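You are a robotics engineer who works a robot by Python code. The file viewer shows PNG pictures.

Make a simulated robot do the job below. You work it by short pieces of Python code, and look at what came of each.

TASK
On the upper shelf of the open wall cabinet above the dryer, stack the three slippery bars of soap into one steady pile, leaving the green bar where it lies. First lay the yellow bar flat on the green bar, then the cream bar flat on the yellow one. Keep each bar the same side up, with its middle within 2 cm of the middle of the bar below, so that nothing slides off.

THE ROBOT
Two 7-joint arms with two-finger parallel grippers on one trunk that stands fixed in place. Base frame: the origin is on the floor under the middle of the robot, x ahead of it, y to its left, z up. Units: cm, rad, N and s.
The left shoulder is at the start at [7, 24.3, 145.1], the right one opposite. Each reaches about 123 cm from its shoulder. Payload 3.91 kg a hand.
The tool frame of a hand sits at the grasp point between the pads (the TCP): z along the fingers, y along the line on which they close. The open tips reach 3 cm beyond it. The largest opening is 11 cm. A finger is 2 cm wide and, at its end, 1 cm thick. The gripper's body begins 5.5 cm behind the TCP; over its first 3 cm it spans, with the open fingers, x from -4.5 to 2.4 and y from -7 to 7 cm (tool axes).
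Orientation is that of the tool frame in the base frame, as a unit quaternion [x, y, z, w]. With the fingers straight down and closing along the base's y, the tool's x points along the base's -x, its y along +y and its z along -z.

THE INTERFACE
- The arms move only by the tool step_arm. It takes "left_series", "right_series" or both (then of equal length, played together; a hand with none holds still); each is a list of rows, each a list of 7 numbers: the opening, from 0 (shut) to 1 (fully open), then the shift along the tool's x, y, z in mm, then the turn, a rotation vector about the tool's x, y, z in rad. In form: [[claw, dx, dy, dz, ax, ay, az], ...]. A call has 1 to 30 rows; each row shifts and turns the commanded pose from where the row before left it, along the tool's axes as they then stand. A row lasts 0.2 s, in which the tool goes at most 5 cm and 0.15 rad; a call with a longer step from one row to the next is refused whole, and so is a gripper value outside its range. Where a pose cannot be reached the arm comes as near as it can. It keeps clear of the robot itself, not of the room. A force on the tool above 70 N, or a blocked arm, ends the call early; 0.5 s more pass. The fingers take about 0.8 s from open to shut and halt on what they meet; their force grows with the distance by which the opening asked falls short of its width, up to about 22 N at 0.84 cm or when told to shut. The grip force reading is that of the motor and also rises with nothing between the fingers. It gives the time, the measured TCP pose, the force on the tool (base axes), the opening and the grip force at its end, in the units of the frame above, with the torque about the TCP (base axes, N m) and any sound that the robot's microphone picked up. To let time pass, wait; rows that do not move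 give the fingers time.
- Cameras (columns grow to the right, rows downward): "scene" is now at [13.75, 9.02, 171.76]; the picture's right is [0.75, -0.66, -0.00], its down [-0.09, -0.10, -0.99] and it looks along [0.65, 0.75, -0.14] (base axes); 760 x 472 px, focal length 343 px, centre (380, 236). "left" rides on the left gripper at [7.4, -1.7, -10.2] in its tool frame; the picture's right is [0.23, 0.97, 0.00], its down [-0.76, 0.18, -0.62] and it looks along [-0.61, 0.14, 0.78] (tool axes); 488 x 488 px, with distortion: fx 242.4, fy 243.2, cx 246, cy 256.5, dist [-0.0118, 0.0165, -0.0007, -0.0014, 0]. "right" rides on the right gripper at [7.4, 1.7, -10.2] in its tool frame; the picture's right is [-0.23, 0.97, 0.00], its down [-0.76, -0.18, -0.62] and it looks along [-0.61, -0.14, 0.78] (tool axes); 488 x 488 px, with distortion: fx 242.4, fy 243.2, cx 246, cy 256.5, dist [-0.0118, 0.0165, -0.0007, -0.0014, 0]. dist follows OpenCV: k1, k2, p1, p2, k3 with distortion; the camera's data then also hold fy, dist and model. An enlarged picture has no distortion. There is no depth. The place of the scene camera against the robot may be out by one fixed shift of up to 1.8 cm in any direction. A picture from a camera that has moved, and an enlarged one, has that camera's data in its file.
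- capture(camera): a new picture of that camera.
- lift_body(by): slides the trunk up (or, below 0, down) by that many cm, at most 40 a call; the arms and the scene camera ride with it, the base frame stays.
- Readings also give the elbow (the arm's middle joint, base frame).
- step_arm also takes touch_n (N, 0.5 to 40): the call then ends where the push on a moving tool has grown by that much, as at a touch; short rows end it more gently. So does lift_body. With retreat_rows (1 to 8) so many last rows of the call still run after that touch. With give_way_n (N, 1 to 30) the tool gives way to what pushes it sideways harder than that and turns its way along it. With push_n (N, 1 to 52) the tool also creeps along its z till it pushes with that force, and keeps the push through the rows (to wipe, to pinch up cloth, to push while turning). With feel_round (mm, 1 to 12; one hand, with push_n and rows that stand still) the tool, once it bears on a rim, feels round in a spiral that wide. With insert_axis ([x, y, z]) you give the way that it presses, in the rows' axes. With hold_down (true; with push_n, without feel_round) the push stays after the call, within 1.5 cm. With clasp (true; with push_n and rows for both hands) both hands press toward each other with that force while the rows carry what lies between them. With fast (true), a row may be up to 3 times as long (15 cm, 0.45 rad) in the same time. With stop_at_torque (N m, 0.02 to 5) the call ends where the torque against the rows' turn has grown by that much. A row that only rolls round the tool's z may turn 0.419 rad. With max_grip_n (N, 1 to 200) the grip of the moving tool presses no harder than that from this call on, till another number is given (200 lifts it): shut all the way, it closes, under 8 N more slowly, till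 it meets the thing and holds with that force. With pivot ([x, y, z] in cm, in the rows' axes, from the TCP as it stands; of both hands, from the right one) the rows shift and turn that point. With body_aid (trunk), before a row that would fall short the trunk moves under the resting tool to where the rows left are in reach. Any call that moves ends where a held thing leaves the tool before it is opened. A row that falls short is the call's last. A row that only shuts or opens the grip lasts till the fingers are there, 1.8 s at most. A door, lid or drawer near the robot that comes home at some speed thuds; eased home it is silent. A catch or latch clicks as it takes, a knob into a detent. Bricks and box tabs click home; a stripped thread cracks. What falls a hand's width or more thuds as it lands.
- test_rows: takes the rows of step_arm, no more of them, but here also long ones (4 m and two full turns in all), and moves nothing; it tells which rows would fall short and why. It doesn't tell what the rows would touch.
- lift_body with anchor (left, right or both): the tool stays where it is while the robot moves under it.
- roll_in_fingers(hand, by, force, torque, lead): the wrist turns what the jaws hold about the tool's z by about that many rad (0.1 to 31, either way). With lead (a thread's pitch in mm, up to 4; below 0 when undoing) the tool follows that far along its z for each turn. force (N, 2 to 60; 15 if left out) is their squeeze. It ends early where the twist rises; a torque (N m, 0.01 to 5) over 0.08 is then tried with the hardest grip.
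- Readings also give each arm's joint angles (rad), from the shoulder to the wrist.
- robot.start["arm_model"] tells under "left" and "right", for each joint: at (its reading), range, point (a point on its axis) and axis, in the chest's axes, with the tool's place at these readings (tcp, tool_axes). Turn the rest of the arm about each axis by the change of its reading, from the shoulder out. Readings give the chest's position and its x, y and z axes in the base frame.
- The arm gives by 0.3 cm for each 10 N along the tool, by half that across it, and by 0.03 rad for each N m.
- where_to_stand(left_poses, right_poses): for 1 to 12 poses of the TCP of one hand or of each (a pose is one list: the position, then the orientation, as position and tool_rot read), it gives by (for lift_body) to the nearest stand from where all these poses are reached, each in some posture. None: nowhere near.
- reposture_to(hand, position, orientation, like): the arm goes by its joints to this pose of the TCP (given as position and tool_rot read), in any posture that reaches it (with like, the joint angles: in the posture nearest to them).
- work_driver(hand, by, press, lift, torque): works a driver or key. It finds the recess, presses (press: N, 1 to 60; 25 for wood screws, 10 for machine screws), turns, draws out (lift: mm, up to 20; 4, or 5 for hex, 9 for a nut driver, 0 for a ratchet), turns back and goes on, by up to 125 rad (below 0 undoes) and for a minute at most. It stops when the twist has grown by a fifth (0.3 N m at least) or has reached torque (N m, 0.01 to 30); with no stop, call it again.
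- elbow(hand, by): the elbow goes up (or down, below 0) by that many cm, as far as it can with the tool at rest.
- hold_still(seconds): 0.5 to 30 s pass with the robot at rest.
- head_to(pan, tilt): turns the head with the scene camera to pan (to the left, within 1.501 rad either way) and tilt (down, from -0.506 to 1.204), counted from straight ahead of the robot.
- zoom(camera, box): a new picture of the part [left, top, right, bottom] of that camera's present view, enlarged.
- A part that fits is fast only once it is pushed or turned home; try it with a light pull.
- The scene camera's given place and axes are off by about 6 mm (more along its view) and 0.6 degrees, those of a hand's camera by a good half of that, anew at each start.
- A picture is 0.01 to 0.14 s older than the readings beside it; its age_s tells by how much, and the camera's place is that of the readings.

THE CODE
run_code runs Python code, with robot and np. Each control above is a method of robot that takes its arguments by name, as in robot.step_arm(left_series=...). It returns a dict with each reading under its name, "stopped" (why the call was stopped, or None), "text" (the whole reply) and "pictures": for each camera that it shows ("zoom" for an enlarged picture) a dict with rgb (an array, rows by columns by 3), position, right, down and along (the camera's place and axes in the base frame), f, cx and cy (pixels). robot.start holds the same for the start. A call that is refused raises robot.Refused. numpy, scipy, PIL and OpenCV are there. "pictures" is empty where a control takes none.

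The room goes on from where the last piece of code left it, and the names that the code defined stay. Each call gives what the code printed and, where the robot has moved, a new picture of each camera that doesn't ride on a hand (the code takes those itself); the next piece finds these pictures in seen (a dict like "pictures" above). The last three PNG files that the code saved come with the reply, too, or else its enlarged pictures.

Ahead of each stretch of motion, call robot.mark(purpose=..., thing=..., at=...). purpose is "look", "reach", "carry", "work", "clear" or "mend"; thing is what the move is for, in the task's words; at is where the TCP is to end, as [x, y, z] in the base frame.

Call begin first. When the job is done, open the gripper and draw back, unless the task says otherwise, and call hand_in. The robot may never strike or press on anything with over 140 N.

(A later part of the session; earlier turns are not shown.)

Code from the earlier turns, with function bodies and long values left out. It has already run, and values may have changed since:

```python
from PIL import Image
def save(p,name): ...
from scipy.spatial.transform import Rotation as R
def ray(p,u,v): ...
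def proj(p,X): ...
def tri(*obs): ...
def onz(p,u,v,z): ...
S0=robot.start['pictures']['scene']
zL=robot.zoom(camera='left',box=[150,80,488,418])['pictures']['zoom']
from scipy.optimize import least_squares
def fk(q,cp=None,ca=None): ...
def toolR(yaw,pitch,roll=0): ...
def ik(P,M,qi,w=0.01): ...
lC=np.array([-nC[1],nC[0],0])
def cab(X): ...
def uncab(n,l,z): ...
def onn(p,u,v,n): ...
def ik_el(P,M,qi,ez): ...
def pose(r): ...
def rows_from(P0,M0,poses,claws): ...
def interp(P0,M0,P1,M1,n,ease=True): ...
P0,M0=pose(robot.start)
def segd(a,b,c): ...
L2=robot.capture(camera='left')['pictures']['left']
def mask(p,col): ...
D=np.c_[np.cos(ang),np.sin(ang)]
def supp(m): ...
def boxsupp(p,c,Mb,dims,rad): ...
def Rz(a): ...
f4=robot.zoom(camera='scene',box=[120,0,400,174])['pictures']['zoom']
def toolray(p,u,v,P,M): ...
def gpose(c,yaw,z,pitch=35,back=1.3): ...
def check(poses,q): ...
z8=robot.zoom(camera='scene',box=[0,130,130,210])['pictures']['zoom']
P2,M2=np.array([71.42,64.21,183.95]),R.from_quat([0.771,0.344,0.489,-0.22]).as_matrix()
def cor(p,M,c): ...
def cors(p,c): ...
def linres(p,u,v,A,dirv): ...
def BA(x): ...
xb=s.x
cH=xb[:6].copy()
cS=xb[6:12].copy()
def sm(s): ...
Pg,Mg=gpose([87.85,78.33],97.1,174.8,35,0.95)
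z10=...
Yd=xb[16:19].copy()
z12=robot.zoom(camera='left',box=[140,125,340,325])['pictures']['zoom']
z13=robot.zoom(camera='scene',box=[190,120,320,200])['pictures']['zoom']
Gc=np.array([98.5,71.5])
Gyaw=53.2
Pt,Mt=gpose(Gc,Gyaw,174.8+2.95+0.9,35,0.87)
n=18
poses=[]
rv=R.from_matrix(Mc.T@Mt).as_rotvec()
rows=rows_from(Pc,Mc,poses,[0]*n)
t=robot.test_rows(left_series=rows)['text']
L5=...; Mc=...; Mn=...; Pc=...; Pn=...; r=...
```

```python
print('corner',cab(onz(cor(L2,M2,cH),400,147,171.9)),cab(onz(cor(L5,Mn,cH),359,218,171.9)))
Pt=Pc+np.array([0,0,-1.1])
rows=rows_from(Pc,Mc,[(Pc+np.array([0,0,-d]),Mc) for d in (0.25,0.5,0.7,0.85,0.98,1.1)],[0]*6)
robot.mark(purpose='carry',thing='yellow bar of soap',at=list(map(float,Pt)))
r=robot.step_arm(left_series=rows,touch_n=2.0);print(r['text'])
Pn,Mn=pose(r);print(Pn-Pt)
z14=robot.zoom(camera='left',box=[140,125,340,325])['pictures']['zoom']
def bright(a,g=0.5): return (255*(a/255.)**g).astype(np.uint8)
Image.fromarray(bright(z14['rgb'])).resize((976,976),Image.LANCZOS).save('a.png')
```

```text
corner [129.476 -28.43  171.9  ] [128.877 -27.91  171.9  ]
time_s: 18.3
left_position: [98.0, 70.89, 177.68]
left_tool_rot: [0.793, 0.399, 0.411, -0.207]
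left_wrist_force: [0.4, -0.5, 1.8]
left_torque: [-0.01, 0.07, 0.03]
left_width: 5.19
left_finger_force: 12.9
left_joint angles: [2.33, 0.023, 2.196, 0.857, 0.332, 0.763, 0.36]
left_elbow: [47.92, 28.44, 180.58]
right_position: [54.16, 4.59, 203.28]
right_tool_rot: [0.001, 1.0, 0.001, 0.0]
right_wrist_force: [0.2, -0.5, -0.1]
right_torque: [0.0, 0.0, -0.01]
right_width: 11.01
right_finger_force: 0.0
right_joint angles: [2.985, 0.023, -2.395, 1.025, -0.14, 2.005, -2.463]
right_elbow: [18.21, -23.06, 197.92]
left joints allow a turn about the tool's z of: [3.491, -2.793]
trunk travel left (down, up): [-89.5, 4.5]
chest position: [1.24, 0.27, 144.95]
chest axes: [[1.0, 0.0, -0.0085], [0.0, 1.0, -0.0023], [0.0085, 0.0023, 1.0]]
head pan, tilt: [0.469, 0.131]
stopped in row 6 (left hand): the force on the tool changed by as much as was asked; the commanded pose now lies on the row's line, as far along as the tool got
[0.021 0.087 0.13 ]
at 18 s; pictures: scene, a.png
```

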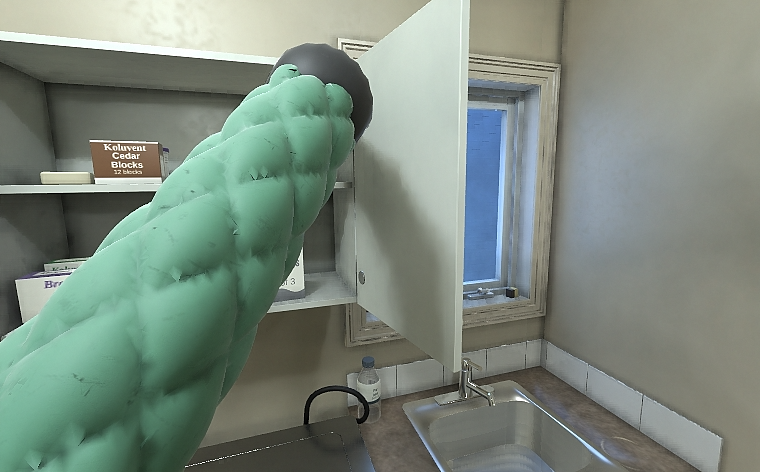

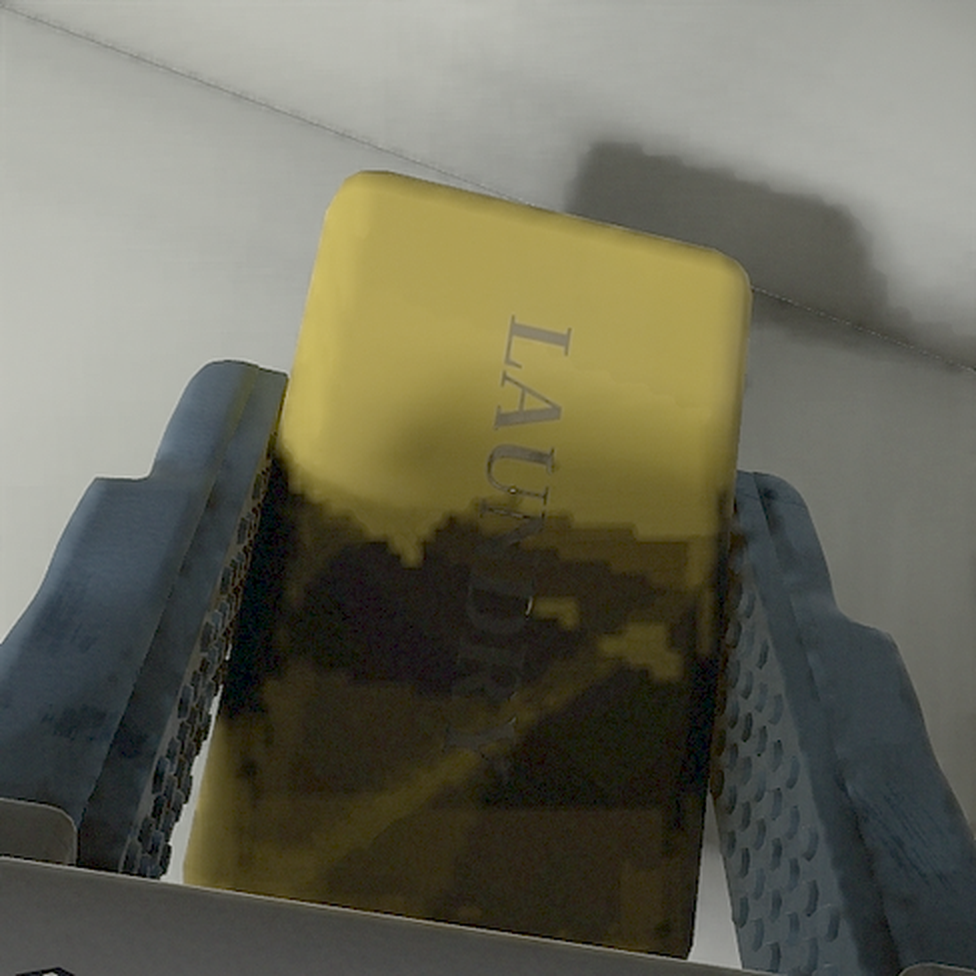

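```python
Ppl_y=Pn.copy();Mpl_y=Mn.copy()
Pc=np.array([Pc[0],Pc[1],Pn[2]])
Pt=uncab(103,-17,182.5);Mt=toolR(54,30)
poses=[(Pc,Mc)]*4;claws=[0.5,0.57,0.65,0.72]
n=10;rv=R.from_matrix(Mc.T@Mt).as_rotvec();hd=Rz(Gyaw)@np.array([1.,0,0]);sd=Rz(Gyaw)@np.array([0,1.,0]);d=Pt-Pc
for i in range(1,n+1):
    s=i/n
    P=Pc+hd*(d@hd)*sm(s)+sd*(d@sd)*sm((s-0.45)/0.55)+np.array([0,0,d[2]])*sm(s/0.7)
    poses.append((P,Mc@R.from_rotvec(rv*sm((s-0.2)/0.8)).as_matrix()));claws.append(0.72+0.1*sm((s-0.5)/0.5))
check(poses[4::2],np.array(r['left_joint angles']))
rows=rows_from(Pc,Mc,poses,claws)
t=robot.test_rows(left_series=rows)['text'];print(t)
if 'every row' in t:
    robot.mark(purpose='clear',thing='yellow bar of soap',at=list(map(float,Pt)))
    r=robot.step_arm(left_series=rows);print(r['text'])
    Pc,Mc=Pt,Mt
    Pn,Mn=pose(r);print(Pn-Pt);P6,M6=Pn.copy(),Mn.copy()
    L6=robot.capture(camera='left')['pictures']['left'];save(L6,'c.png')
    u,v=proj(L6,[98.5,71.5,175]);v=max(v,70)
    z16=robot.zoom(camera='left',box=[int(u-70),int(v-70),int(u+70),int(v+70)])['pictures']['zoom']
    Image.fromarray(bright(z16['rgb'],0.7)).resize((976,976),Image.LANCZOS).save('a.png')
```

```text
[119.096 -18.019 177.947] wr [103.712 -20.397 188.845] el [ 54.842 -13.846 180.208] cam [114.773 -16.969 189.859] q [2.33 0.02 2.2  0.87 0.33 0.76 0.35] 0.0
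[116.085 -18.486 179.577] wr [100.662 -20.879 190.416] el [ 51.67  -14.803 182.135] cam [111.718 -17.445 191.474] q [ 2.38 -0.04  2.2   0.95  0.33  0.75  0.35] 0.0
[111.525 -19.11  181.544] wr [ 95.861 -21.604 192.008] el [ 46.664 -16.359 184.402] cam [106.875 -18.132 193.339] q [ 2.44 -0.12  2.2   1.08  0.33  0.71  0.34] 0.0
[106.761 -18.413 182.5  ] wr [ 90.786 -21.04  192.45 ] el [ 41.225 -17.445 186.412] cam [101.735 -17.519 194.146] q [ 2.51 -0.21  2.2   1.23  0.34  0.64  0.33] 0.0
[103.495 -17.23  182.5  ] wr [ 87.301 -19.955 192.061] el [ 37.49  -17.827 187.575] cam [ 98.193 -16.4   194.028] q [ 2.56 -0.26  2.21  1.35  0.34  0.58  0.31] 0.0
every row is in reach
time_s: 22.1
left_position: [85.61, 60.08, 182.48]
left_tool_rot: [0.771, 0.394, 0.445, -0.228]
left_wrist_force: [-0.1, 0.5, -0.1]
left_torque: [0.0, -0.03, -0.04]
left_width: 9.06
left_finger_force: 0.1
left_joint angles: [2.602, -0.239, 2.276, 1.361, 0.215, 0.552, 0.394]
left_elbow: [36.34, 14.24, 189.37]
right_position: [54.19, 4.58, 203.27]
right_tool_rot: [0.001, 1.0, 0.001, 0.0]
right_wrist_force: [0.2, 0.6, 0.2]
right_torque: [0.0, 0.03, 0.0]
right_width: 11.01
right_finger_force: 0.2
right_joint angles: [2.978, 0.017, -2.395, 1.018, -0.141, 2.007, -2.463]
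right_elbow: [18.35, -22.54, 198.16]
left joints allow a turn about the tool's z of: [3.665, 0.0]
trunk travel left (down, up): [-89.5, 4.5]
chest position: [0.97, 0.14, 144.98]
chest axes: [[1.0, -0.0001, -0.0071], [0.0001, 1.0, -0.001], [0.0071, 0.001, 1.0]]
head pan, tilt: [0.469, 0.131]
[ 0.117  0.172 -0.02 ]
at 22 s; pictures: scene, c.png, a.png
```

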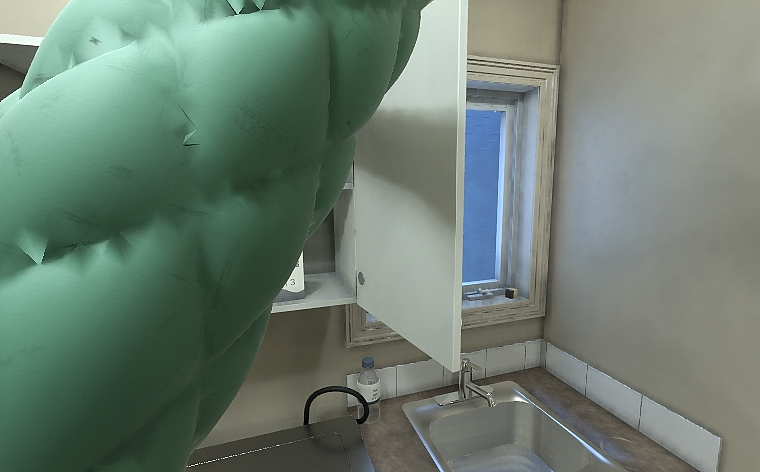

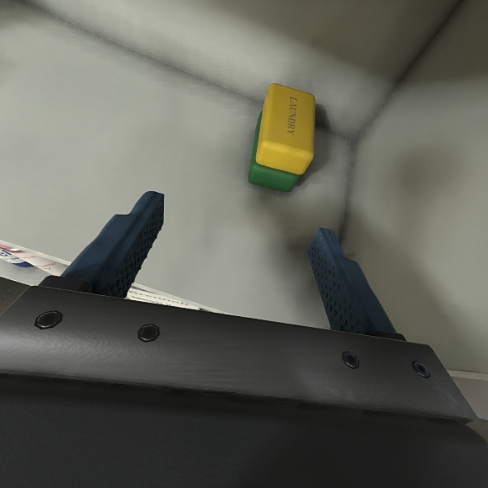

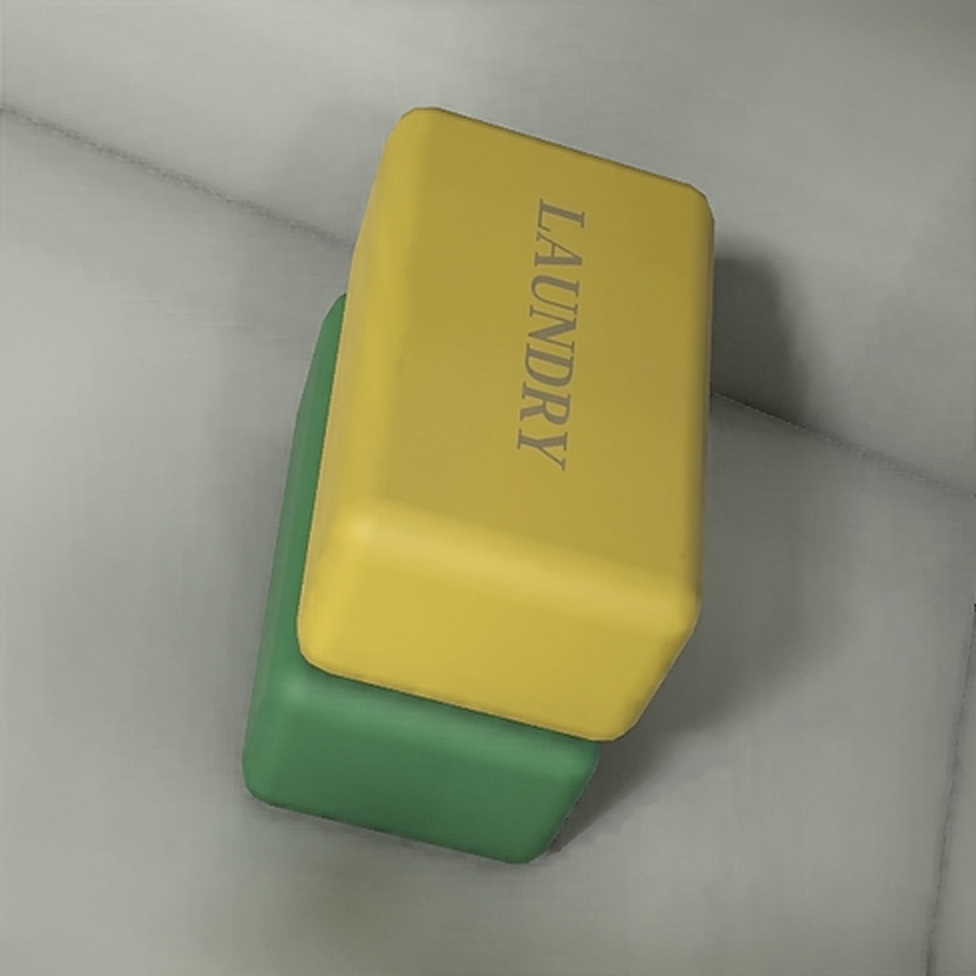

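```python
pc=cor(z16,M6,cH);sy=supp(mask(z16,'y'));sg=supp(mask(z16,'g'))
s=least_squares(lambda x:boxsupp(pc,np.array([x[0],x[1],171.9+2.9+x[5]/2]),Rz(x[2]),x[3:6],0.55)-sy,[98.5,71.5,53,8.8,5.2,2.9]);print('Y',s.x,np.std(s.fun));Y2=s.x
idx=list(range(6,26))
s=least_squares(lambda x:(boxsupp(pc,np.array([x[0],x[1],171.9+1.45]),Rz(x[2]),Y2[3:6],0.55)-sg)[idx],[98.5,71.5,53]);print('G',s.x,np.std(s.fun));G2=s.x
print('offset',Rz(-53)[:2,:2]@(Y2[:2]-G2[:2]))
p8=cors(z8,cS)
poly=np.array([[235,255],[238,249],[245,246.5],[516,249],[540,253],[548,260],[554,312],[551,319],[530,321],[250,322],[243,317]],float)
sc=(poly@D.T).max(0)
for dims in([8.8,5.2,2.9],[8.3,4.9,2.7]):
  for y0 in (150,170):
    s=least_squares(lambda x:(boxsupp(p8,np.array([x[0],x[1],171.9+dims[2]/2]),Rz(x[2]),dims,0.55)-sc)[[0,1,23,24,28,32,34,35,36,37,38,40,44]],[54,105,y0]);print('C',s.x,cab([*s.x[:2],0]),np.std(s.fun))
print('cedar left',cab(onn(p8,557,318,103.4)),cab(onn(p8,525,62,103.4)),cab(onz(cor(zL,M0,cH),441,176,171.9)),'back-left corner',cab(onn(p8,330,240,129)))
print('left wall front',cab(onn(cors(S0,cS),205,77,101)))
```

```text
Y [98.746 71.612 52.959  8.954  5.173  2.886] 0.30042198302141493
G [98.497 71.657 53.59 ] 0.4205048841449306
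offset [ 0.114 -0.225]
C [ 55.678 105.247 152.078] [113.413  36.254   0.   ] 0.8079137829017675
C [ 55.358 104.878 164.375] [112.926  36.215   0.   ] 1.531960839760653
C [ 53.301  99.175 152.273] [107.467  33.579   0.   ] 0.8968300668027808
C [ 53.005  98.837 164.19 ] [107.019  33.544   0.   ] 1.5908212940672257
cedar left [103.4    27.329 171.976] [103.4    27.253 181.003] [103.326  27.203 171.9  ] back-left corner [129.     45.737 175.732]
left wall front [101.     46.095 198.289]
at 22 s; pictures: none, as the robot has not moved
```

```python
def bez(pts,s):
    pts=[np.array(p,float) for p in pts]
    while len(pts)>1: pts=[a+(b-a)*s for a,b in zip(pts[:-1],pts[1:])]
    return pts[0]
Pt=uncab(100,34,184);Mt=toolR(58,30)
n=20;rv=R.from_matrix(Mc.T@Mt).as_rotvec();poses=[]
for i in range(1,n+1):
    s=sm(i/n)
    poses.append((bez([Pc,uncab(97,-4,183.5),uncab(96,24,184),Pt],s),Mc@R.from_rotvec(rv*s).as_matrix()))
check(poses[1::2],np.array(r['left_joint angles']))
rows=rows_from(Pc,Mc,poses,np.linspace(0.82,1,n))
print(max(np.linalg.norm(x[1:4]) for x in rows))
t=robot.test_rows(left_series=rows)['text'];print(t)
if 'every row' in t:
    robot.mark(purpose='reach',thing='cream bar of soap',at=list(map(float,Pt)))
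    r=robot.step_arm(left_series=rows);print(r['text'])
    Pc,Mc=Pt,Mt
    Pn,Mn=pose(r);print(Pn-Pt);P7,M7=Pn.copy(),Mn.copy()
    L7=robot.capture(camera='left')['pictures']['left']
    Image.fromarray(L7['rgb']).resize((976,976),Image.LANCZOS).save('c.png')
    u,v=proj(L7,[55.7,105.2,173.5]);v=max(v,80)
    z17=robot.zoom(camera='left',box=[int(u-80),int(v-80),int(u+80),int(v+80)])['pictures']['zoom']
    Image.fromarray(z17['rgb']).resize((976,976),Image.LANCZOS).save('a.png')
    z18=robot.zoom(camera='scene',box=[230,120,360,200])['pictures']['zoom'];save(z18,'b.png')
```

```text
[102.508 -15.873 182.583] wr [ 86.286 -18.646 192.083] el [ 36.397 -15.523 189.41 ] cam [ 97.161 -15.064 194.091] q [ 2.62 -0.24  2.28  1.39  0.21  0.55  0.38] 0.0
[101.29  -12.494 182.796] wr [ 85.083 -15.353 192.295] el [ 35.072 -13.87  190.738] cam [ 95.939 -11.714 194.304] q [ 2.67 -0.24  2.28  1.45  0.2   0.52  0.35] 0.0
[ 99.812  -6.809 183.078] wr [ 83.628  -9.794 192.577] el [ 33.579 -10.753 192.684] cam [ 94.455  -6.07  194.587] q [ 2.74 -0.22  2.28  1.53  0.19  0.47  0.29] 0.0
[ 98.523   0.864 183.37 ] wr [ 82.367  -2.274 192.869] el [ 32.49   -6.047 194.831] cam [ 93.159   1.552 194.879] q [ 2.82 -0.17  2.26  1.6   0.16  0.42  0.22] 0.0
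[ 97.75    9.625 183.625] wr [ 81.628   6.319 193.124] el [ 32.115  -0.17  196.607] cam [ 92.379  10.257 195.134] q [ 2.91 -0.1   2.23  1.64  0.12  0.39  0.14] 0.0
[ 97.635  18.188 183.814] wr [ 81.547  14.716 193.313] el [ 32.604   5.062 197.452] cam [ 92.258  18.765 195.323] q [ 2.97 -0.02  2.18  1.65  0.14  0.37  0.02] 0.0
[ 98.108  25.333 183.93 ] wr [ 82.054  21.708 193.428] el [ 34.288   7.257 197.355] cam [ 92.726  25.859 195.439] q [ 2.97  0.02  2.08  1.62  0.33  0.38 -0.22] 0.0
[ 98.914  30.333 183.984] wr [ 82.889  26.583 193.481] el [ 36.023   9.37  197.098] cam [ 93.528  30.817 195.492] q [ 2.97  0.07  2.02  1.58  0.42  0.4  -0.34] 0.0
[ 99.676  33.118 183.999] wr [ 83.67   29.283 193.496] el [ 37.258  10.827 196.826] cam [ 94.287  33.573 195.507] q [ 2.97  0.11  2.    1.54  0.45  0.41 -0.39] 0.0
[100.  34. 184.] wr [ 84.002  30.133 193.497] el [ 37.712  11.353 196.708] cam [ 94.611  34.445 195.509] q [ 2.97  0.12  1.99  1.53  0.45  0.41 -0.39] 0.0
44.5260315356774
every row is in reach
time_s: 26.7
left_position: [47.6, 94.35, 183.91]
left_tool_rot: [0.756, 0.421, 0.437, -0.245]
left_wrist_force: [0.0, 0.2, -0.7]
left_torque: [0.03, 0.0, -0.04]
left_width: 10.92
left_finger_force: 0.0
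left_joint angles: [2.826, 0.066, 1.838, 1.536, 0.873, 0.499, -0.681]
left_elbow: [24.61, 31.36, 195.92]
right_position: [54.19, 4.56, 203.28]
right_tool_rot: [0.001, 1.0, 0.001, 0.0]
right_wrist_force: [-0.2, 0.1, -0.2]
right_torque: [0.03, 0.0, 0.02]
right_width: 11.01
right_finger_force: 0.0
right_joint angles: [2.978, 0.024, -2.395, 1.019, -0.143, 2.007, -2.466]
right_elbow: [18.62, -22.97, 198.22]
left joints allow a turn about the tool's z of: [2.618, -3.84]
trunk travel left (down, up): [-89.5, 4.5]
chest position: [1.01, 0.43, 144.96]
chest axes: [[1.0, 0.0, -0.0064], [0.0, 1.0, -0.003], [0.0064, 0.003, 1.0]]
head pan, tilt: [0.469, 0.131]
[-0.071  0.098 -0.09 ]
at 27 s; pictures: scene, c.png, a.png, b.png
```

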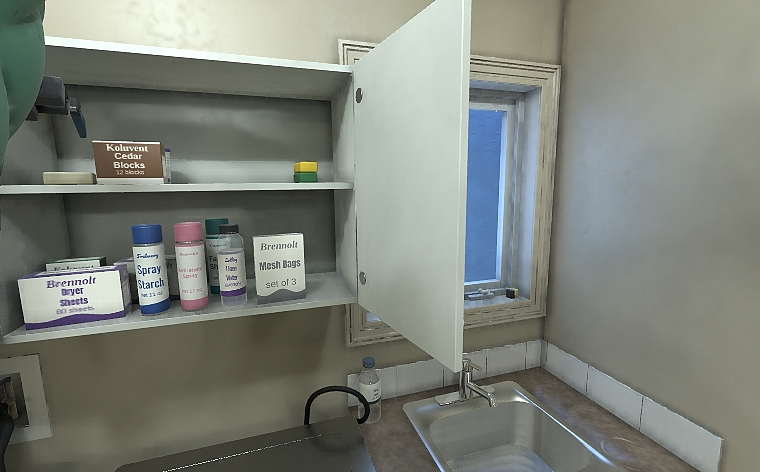

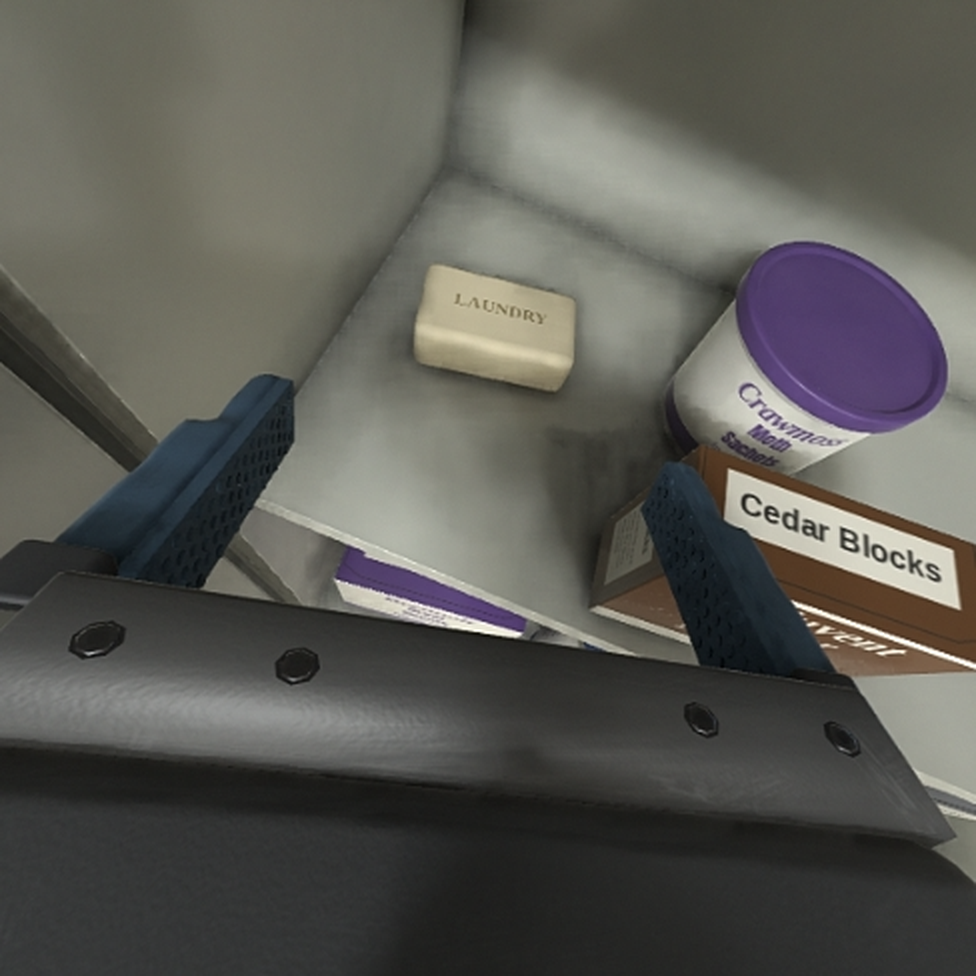

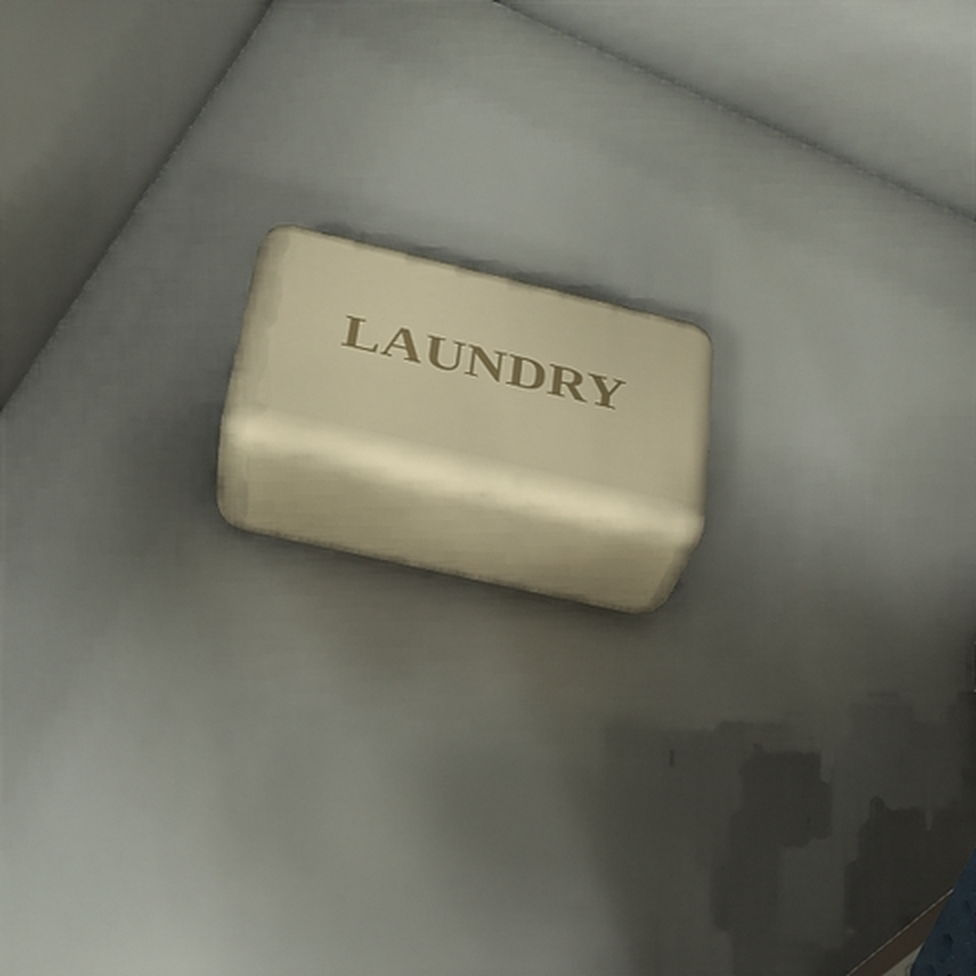

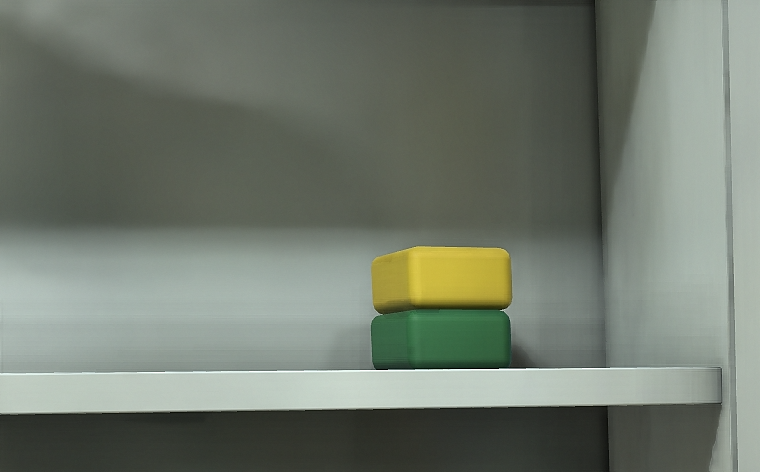

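```python
pc=cor(z17,M7,cH);pl=cor(L7,M7,cH)
poly=np.array([[262,240],[270,229],[283,224],[300,225],[690,322],[705,330],[712,345],[704,530],[699,542],[667,601],[655,611],[638,613],[240,529],[226,521],[217,503],[221,415]],float)/2-0.25
sc=(poly@D.T).max(0)
for zs in(171.6,171.9,172.2):
    s=least_squares(lambda x:boxsupp(pc,np.array([x[0],x[1],zs+x[5]/2]),Rz(x[2]),x[3:6],0.55)-sc,[55.7,105.2,152,8.8,5.2,2.9]);print('C',zs,s.x,cab([*s.x[:2],0]),np.std(s.fun))
    if zs==171.9:C1=s.x
print('wall',[cab(onz(pl,u/2,v/2,171.9)) for u,v in[(443,167),(296,395),(262,499),(620,650)]])
print('cedar bottom',cab(onz(pl,592/2,610/2,171.9)),'top',cab(onz(pl,697/2,446/2,181)),cab(onz(pl,976/2,542/2,181)))
rim=[(745,275),(770,248),(810,241),(860,258),(910,300),(940,345),(945,380),(925,405),(880,415),(820,398),(765,350),(745,310)]
for z in(181,182,183):
    pts=cab(np.array([onz(pl,u/2,v/2,z) for u,v in rim]))[:,:2]
    s=least_squares(lambda x:np.linalg.norm(pts-x[:2],axis=1)-x[2],[117,21,5]);print('tub',z,s.x)
print('tub top by scene',cab(onn(cors(f4,cS),130,405,115)),'tub foot',cab(onz(pl,663/2,425/2,171.9)),cab(onz(pl,685/2,460/2,171.9)))
z19=robot.zoom(camera='scene',box=[10,70,210,194])['pictures']['zoom'];save(z19,'b.png')
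for yw,pt in[(-36.8,35),(-36.8,25),(-20,35),(0,35),(53,35)]:
    P,M=gpose(Y2[:2],yw,180.6,pt,0.9)
    print(yw,pt,robot.where_to_stand(left_poses=[list(map(float,np.r_[P,R.from_matrix(M).as_quat()]))])['text'])
    check([(P,M)],np.array([2.3,0.1,2,0.5,1.8,1.3,-1.3]))
```

```text
C 171.6 [ 56.648 107.118 148.964   8.934   5.374   2.865] [115.415  36.913   0.   ] 0.274465898423191
C 171.9 [ 56.483 106.906 148.962   8.822   5.311   2.834] [115.149  36.877   0.   ] 0.27280500795037466
C 172.2 [ 56.319 106.694 148.96    8.711   5.248   2.803] [114.883  36.841   0.   ] 0.272170832603775
wall [array([127.894,  45.364, 171.9  ]), array([106.78,  44.96, 171.9 ]), array([100.908,  43.517, 171.9  ]), array([100.926,  24.515, 171.9  ])]
cedar bottom [102.271  26.447 171.9  ] top [106.804  27.278 181.   ] [108.055  15.367 181.   ]
tub 181 [116.748  21.682   5.08 ]
tub 182 [115.192  22.561   4.721]
tub 183 [113.636  23.44    4.361]
tub top by scene [115.     16.115 180.75 ] tub foot [114.964  25.299 171.9  ] [113.221  23.435 171.9  ]
-36.8 35 by: None
[120.52  -17.019 180.6  ] wr [115.83   -1.295 190.361] el [ 71.315   4.979 168.345] cam [121.571 -12.696 192.512] q [ 2.15  0.5   1.98  0.14  1.73  1.58 -1.11] 2.19
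-36.8 25 by: None
[120.52  -17.019 180.6  ] wr [117.04    0.095 188.224] el [ 71.944   5.702 167.234] cam [121.263 -10.714 191.617] q [ 2.13  0.52  2.04  0.14  1.84  1.53 -1.14] 0.79
-20 35 by: None
[120.269 -17.097 180.6  ] wr [113.542  -3.055 191.494] el [ 66.845  -1.795 173.509] cam [120.025 -12.655 192.512] q [ 2.21  0.33  1.91  0.46  1.67  1.43 -1.07] 0.0
0 35 by: None
[120.015 -17.279 180.6  ] wr [108.892  -6.384 191.495] el [ 61.263  -9.708 176.456] cam [118.266 -13.188 192.512] q [ 2.23  0.14  1.82  0.75  1.63  1.22 -0.94] 0.0
53 35 by: None
[119.768 -18.043 180.6  ] wr [104.375 -20.367 191.497] el [ 59.892 -19.959 168.546] cam [115.449 -16.977 192.512] q [ 2.02 -0.01  1.35  0.77  1.32  1.08  0.08] 0.0
at 27 s; pictures: scene, b.png
```

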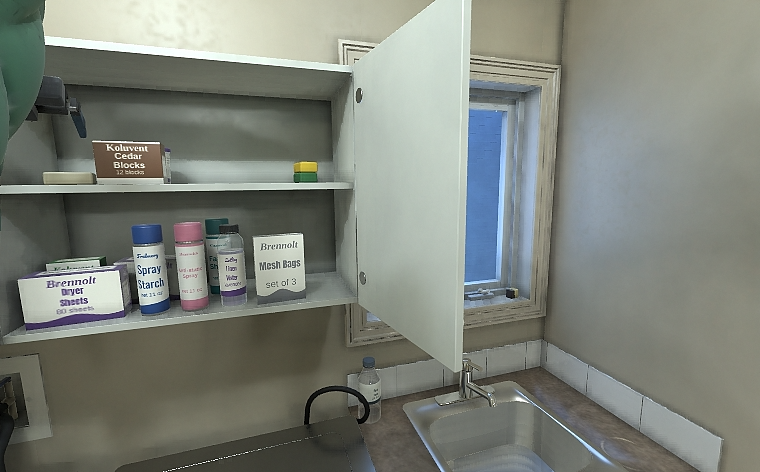

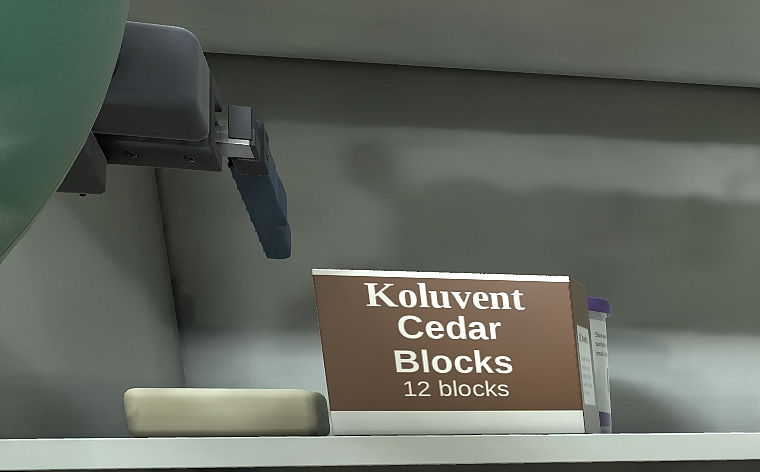

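```python
Cc=np.array([56.55,107.0]);Cy=59.0
Pt,Mt=gpose(Cc,Cy,178.0,28,2.5);Pt=Pt+lC*0.3
n=12;rv=R.from_matrix(Mc.T@Mt).as_rotvec();poses=[]
for i in range(1,n+1):
    s=sm(i/n)
    poses.append((bez([Pc,uncab(101.5,36.8,181.6),uncab(108,36.6,181.0),Pt],s),Mc@R.from_rotvec(rv*min(1,2*s)).as_matrix()))
def hull(poses,w=5.5):
    for P,M in poses:
        f=lambda v:cab(P+M@np.array(v)).round(1)
        print(cab(P).round(1),'camtop',f((10,-1.7,-12)),'Ltip',f((-1,-w-1,2.5)),'Rtip',f((-1,w+1,2.5)),'Rcar',f((-1.5,w+1.5,-6.5)),'Rbody',f((-2.4,5.7,-10.5)))
hull(poses)
check(poses[3::4],np.array(r['left_joint angles']))
rows=rows_from(Pc,Mc,poses,[1]*n)
t=robot.test_rows(left_series=rows)['text'];print(t)
```

```text
[100.1  34.2 183.9] camtop [ 94.4  34.5 198.5] Ltip [100.2  40.9 181.7] Rtip [103.2  28.2 181.7] Rcar [ 95.5  25.9 185.8] Rbody [ 91.4  26.2 187. ]
[100.4  34.6 183.5] camtop [ 94.7  34.9 198.1] Ltip [100.5  41.3 181.4] Rtip [103.6  28.7 181.4] Rcar [ 95.9  26.3 185.4] Rbody [ 91.8  26.6 186.6]
[101.   35.1 183. ] camtop [ 95.2  35.4 197.6] Ltip [101.1  41.8 180.9] Rtip [104.2  29.2 180.9] Rcar [ 96.5  26.8 184.9] Rbody [ 92.4  27.1 186. ]
[102.1  35.6 182.4] camtop [ 96.2  35.9 197. ] Ltip [102.1  42.3 180.3] Rtip [105.3  29.7 180.3] Rcar [ 97.5  27.3 184.3] Rbody [ 93.4  27.6 185.4]
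[103.5  36.1 181.8] camtop [ 97.4  36.3 196.3] Ltip [103.5  42.8 179.8] Rtip [106.7  30.2 179.8] Rcar [ 99.   27.7 183.6] Rbody [ 94.8  28.  184.7]
[105.2  36.3 181.2] camtop [ 99.   36.5 195.7] Ltip [105.2  43.1 179.2] Rtip [108.5  30.5 179.2] Rcar [100.7  27.9 183. ] Rbody [ 96.5  28.2 184. ]
[107.   36.5 180.6] camtop [100.9  36.7 195.1] Ltip [107.1  43.2 178.5] Rtip [110.3  30.7 178.5] Rcar [102.6  28.1 182.3] Rbody [ 98.4  28.4 183.4]
[108.9  36.6 179.9] camtop [102.7  36.7 194.4] Ltip [108.9  43.3 177.9] Rtip [112.2  30.7 177.9] Rcar [104.4  28.2 181.6] Rbody [100.2  28.4 182.7]
[110.5  36.6 179.2] camtop [104.3  36.7 193.7] Ltip [110.5  43.3 177.2] Rtip [113.8  30.7 177.2] Rcar [106.   28.2 181. ] Rbody [101.9  28.4 182.1]
[111.7  36.6 178.6] camtop [105.6  36.7 193.1] Ltip [111.8  43.3 176.6] Rtip [115.1  30.7 176.6] Rcar [107.3  28.2 180.4] Rbody [103.1  28.4 181.4]
[112.6  36.6 178.2] camtop [106.4  36.7 192.6] Ltip [112.6  43.3 176.1] Rtip [115.9  30.7 176.1] Rcar [108.1  28.2 179.9] Rbody [103.9  28.4 181. ]
[112.8  36.6 178. ] camtop [106.7  36.7 192.5] Ltip [112.9  43.3 175.9] Rtip [116.2  30.7 175.9] Rcar [108.4  28.2 179.7] Rbody [104.2  28.4 180.8]
[102.059  35.628 182.423] wr [ 85.932  31.574 191.62 ] el [ 42.66    6.612 194.8  ] cam [ 96.465  35.972 193.837] q [ 2.82  0.12  1.85  1.51  0.88  0.46 -0.7 ] 0.0
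[108.858  36.571 179.923] wr [ 92.619  32.344 188.839] el [ 48.848   8.275 192.083] cam [103.076  36.821 191.245] q [ 2.75  0.22  1.88  1.38  0.9   0.44 -0.68] 0.0
[112.843  36.567 178.   ] wr [ 96.604  32.34  186.916] el [ 52.523   8.814 189.941] cam [107.062  36.817 189.322] q [ 2.69  0.28  1.89  1.3   0.91  0.43 -0.65] 0.0
every row is in reach
at 27 s; pictures: scene
```

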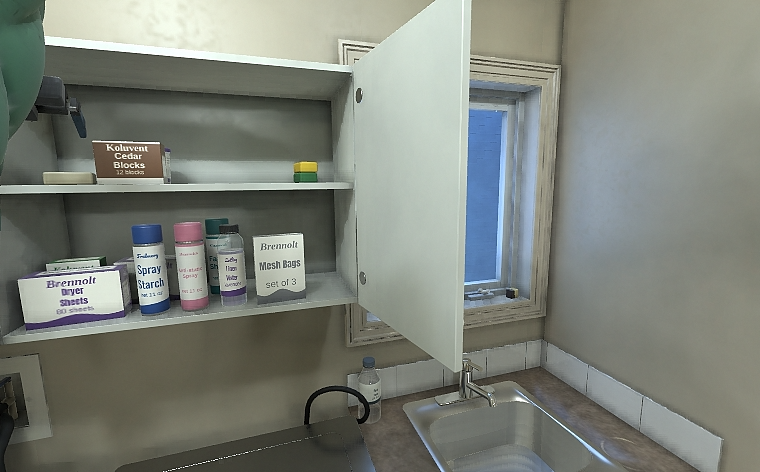

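```python
poses=[]
for i in range(1,n+1):
    s=sm(i/n)
    poses.append((bez([Pc,uncab(101.5,36.8,181.6),uncab(109.5,36.7,181.8),Pt],s),Mc@R.from_rotvec(rv*min(1,2*s)).as_matrix()))
rows=rows_from(Pc,Mc,poses,[1]*n)
robot.mark(purpose='reach',thing='cream bar of soap',at=list(map(float,Pt)))
r=robot.step_arm(left_series=rows);print(r['text'])
Pc,Mc=Pt,Mt
Pn,Mn=pose(r);print(Pn-Pt);P8,M8=Pn.copy(),Mn.copy()
L8=robot.capture(camera='left')['pictures']['left']
Image.fromarray(L8['rgb']).resize((976,976),Image.LANCZOS).save('c.png')
z20=robot.zoom(camera='left',box=[130,115,350,335])['pictures']['zoom']
Image.fromarray(z20['rgb']).resize((976,976),Image.LANCZOS).save('a.png')
z21=robot.zoom(camera='scene',box=[0,100,160,199])['pictures']['zoom'];save(z21,'b.png')
```

```text
time_s: 29.7
left_position: [54.95, 104.92, 177.96]
left_tool_rot: [0.745, 0.424, 0.448, -0.254]
left_wrist_force: [-0.7, 0.0, 0.8]
left_torque: [0.02, -0.01, -0.01]
left_width: 10.92
left_finger_force: 0.1
left_joint angles: [2.667, 0.265, 1.859, 1.309, 0.995, 0.454, -0.693]
left_elbow: [31.49, 41.67, 190.3]
right_position: [54.15, 4.54, 203.3]
right_tool_rot: [0.001, 1.0, 0.001, 0.0]
right_wrist_force: [1.8, 0.2, -0.1]
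right_torque: [0.04, -0.01, 0.0]
right_width: 11.01
right_finger_force: 0.1
right_joint angles: [2.978, 0.026, -2.395, 1.023, -0.145, 2.005, -2.466]
right_elbow: [18.38, -23.19, 198.23]
left joints allow a turn about the tool's z of: [3.142, -3.84]
trunk travel left (down, up): [-89.5, 4.5]
chest position: [0.93, 0.61, 144.87]
chest axes: [[1.0, 0.0, -0.0062], [0.0, 1.0, -0.0039], [0.0062, 0.0039, 1.0]]
head pan, tilt: [0.469, 0.131]
[-0.103 -0.151 -0.04 ]
at 30 s; pictures: scene, c.png, a.png, b.png
```

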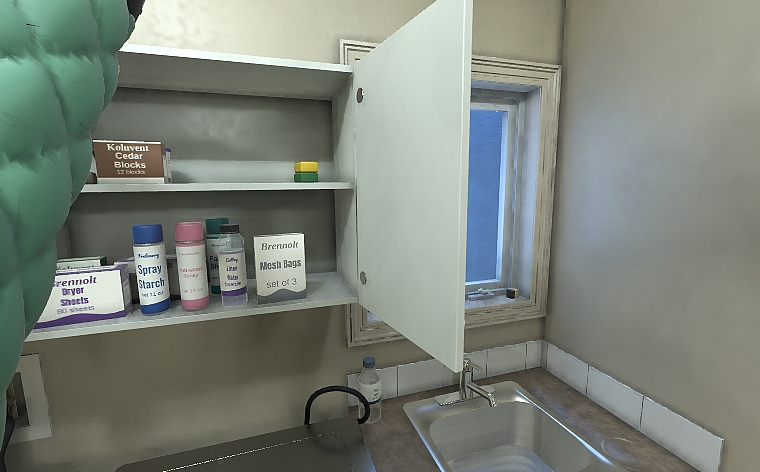

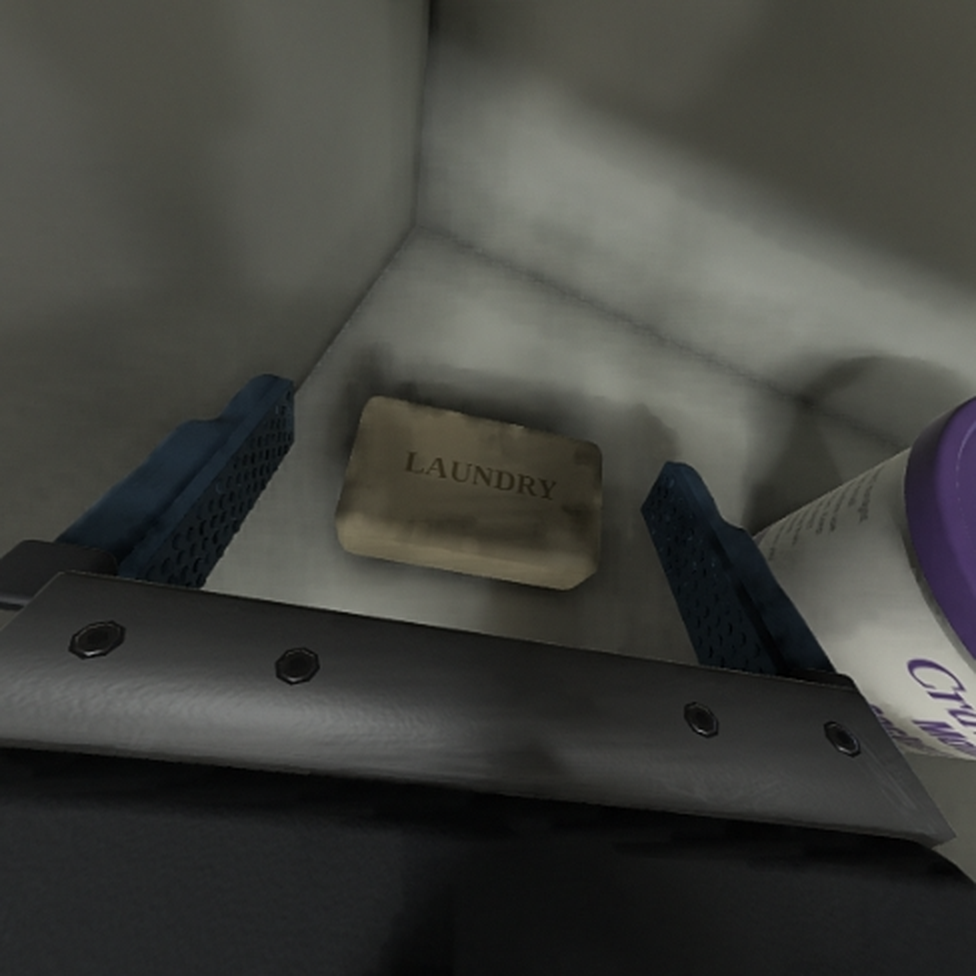

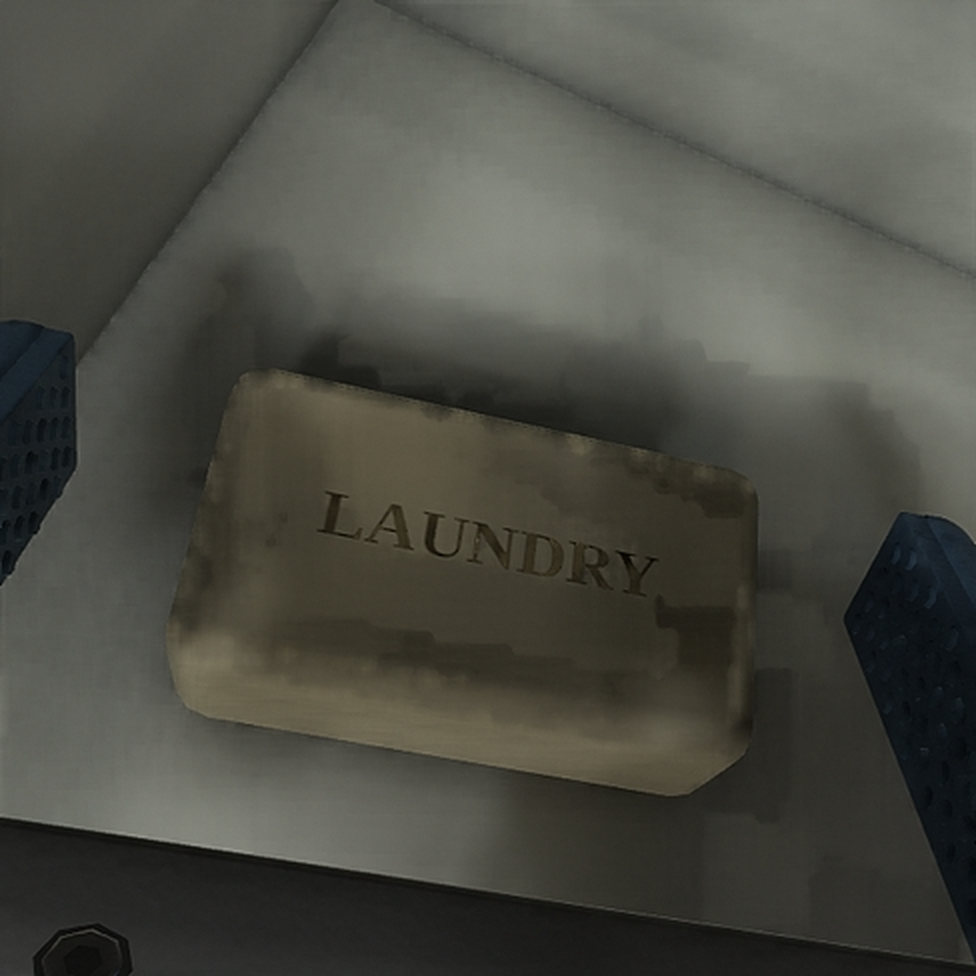

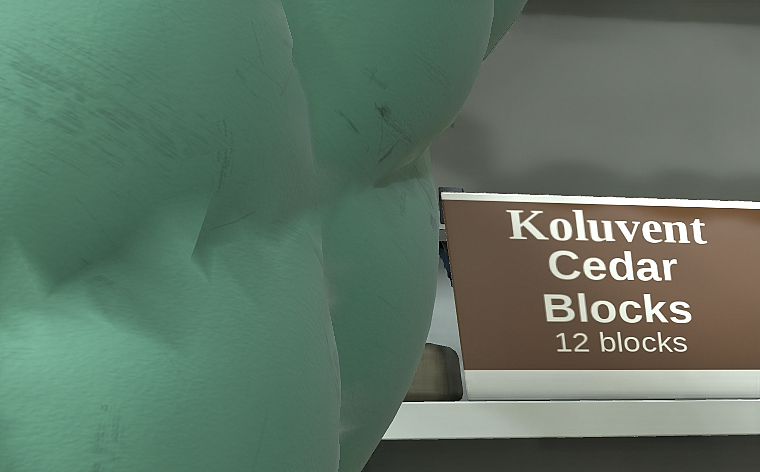

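```python
pc2=cor(z20,M8,cH)
poly2=np.array([[234,388],[243,373],[258,369],[280,370],[730,469],[748,478],[758,496],[751,735],[746,754],[692,792],[680,797],[660,795],[208,718],[187,709],[177,692],[167,650],[168,625]],float)/2-0.25
sc2=(poly2@D.T).max(0)
def f(x):
    c=np.array([x[0],x[1],x[6]+x[5]/2])
    return np.r_[boxsupp(pc,c,Rz(x[2]),x[3:6],0.55)-sc,boxsupp(pc2,c,Rz(x[2]),x[3:6],0.55)-sc2]
s=least_squares(f,list(C1)+[171.9]);print(s.x,np.std(s.fun));C2=s.x
s=least_squares(lambda x:boxsupp(pc2,np.array([x[0],x[1],171.9+x[5]/2]),Rz(x[2]),x[3:6],0.55)-sc2,C1);print(s.x,np.std(s.fun))
print('L',tri((pc,341/2,346/2),(pc2,317/2,532/2)),'Y',tri((pc,626/2,380/2),(pc2,659/2,557/2)))
print('wall',cab(onz(pc2,40,182,171.9)),cab(onz(pc2,168,0,171.9)))
Pg,Mg=gpose(s.x[:2],s.x[2]-90,174.55,28,0.95);hull([(Pg,Mg)])
```

```text
[ 56.521 106.917 148.914   8.847   5.263   2.905 171.83 ] 0.5503259316791297
[ 56.499 106.871 148.891   8.802   5.213   2.947] 0.37660978556847347
L (array([ 54.12 , 108.002, 174.762]), [0.01, 0.01]) Y (array([ 58.942, 105.894, 174.854]), [0.02, 0.02])
wall [116.764  45.026 171.9  ] [127.998  45.207 171.9  ]
[114.2  36.6 174.6] camtop [108.1  36.8 189. ] Ltip [114.3  43.3 172.5] Rtip [117.5  30.7 172.5] Rcar [109.7  28.2 176.3] Rbody [105.6  28.5 177.4]
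at 30 s; pictures: none, as the robot has not moved
```

```python
Pg,Mg=gpose([56.51,106.89],58.9,174.55,28,0.9)
n=7;poses=[];rv=R.from_matrix(Mc.T@Mg).as_rotvec()
for i in range(1,n+1):
    s=i/n;poses.append((Pc+(Pg-Pc)*np.array([sm(s/0.7),sm(s/0.7),sm(s)]),Mc@R.from_rotvec(rv*sm(s)).as_matrix()))
rows=rows_from(Pc,Mc,poses,[1]*n)
robot.mark(purpose='reach',thing='cream bar of soap',at=list(map(float,Pg)))
r=robot.step_arm(left_series=rows);Pc,Mc=Pg,Mg
Pn,Mn=pose(r);print(Pn-Pg,r['left_wrist_force'],r['stopped'])
z22=robot.zoom(camera='left',box=[130,115,350,335])['pictures']['zoom']
Image.fromarray(bright(z22['rgb'],0.7)).save('a.png')
if r['stopped'] is None and np.linalg.norm(r['left_wrist_force'])<2.5 and np.linalg.norm(Pn-Pg)<0.4:
    r=robot.step_arm(left_series=[[0,0,0,0,0,0,0]],max_grip_n=15);print(r['text'])
    Pn,Mn=pose(r);Pgc,Mgc=Pn.copy(),Mn.copy()
    z23=robot.zoom(camera='left',box=[130,115,350,335])['pictures']['zoom']
    Image.fromarray(bright(z23['rgb'],0.7)).resize((976,976),Image.LANCZOS).save('b.png')
```

```text
[-0.005 -0.079 -0.07 ] [0.3, -0.3, 1.2] None
time_s: 32.9
left_position: [55.84, 106.02, 174.46]
left_tool_rot: [0.746, 0.422, 0.448, -0.253]
left_wrist_force: [0.4, 0.5, 1.2]
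left_mean force: [0.27, 0.13, 0.25]
left_torque: [0.01, 0.08, -0.04]
left_width: 8.81
left_finger_force: 14.2
left_joint angles: [2.663, 0.295, 1.904, 1.325, 1.016, 0.394, -0.737]
left_elbow: [31.39, 43.28, 189.56]
right_position: [54.11, 4.56, 203.31]
right_tool_rot: [0.001, 1.0, 0.001, 0.0]
right_wrist_force: [0.7, -0.6, 0.0]
right_mean force: [0.09, 0.14, -0.05]
right_torque: [0.0, -0.02, 0.03]
right_width: 11.01
right_finger_force: 0.1
right_joint angles: [2.979, 0.028, -2.395, 1.023, -0.145, 2.005, -2.466]
right_elbow: [18.38, -23.19, 198.23]
left joints allow a turn about the tool's z of: [3.316, -3.84]
trunk travel left (down, up): [-89.5, 4.5]
chest position: [0.93, 0.64, 144.88]
chest axes: [[1.0, -0.0001, -0.0062], [0.0001, 1.0, -0.0041], [0.0062, 0.0041, 1.0]]
head pan, tilt: [0.469, 0.131]
at 33 s; pictures: scene, a.png, b.png
```

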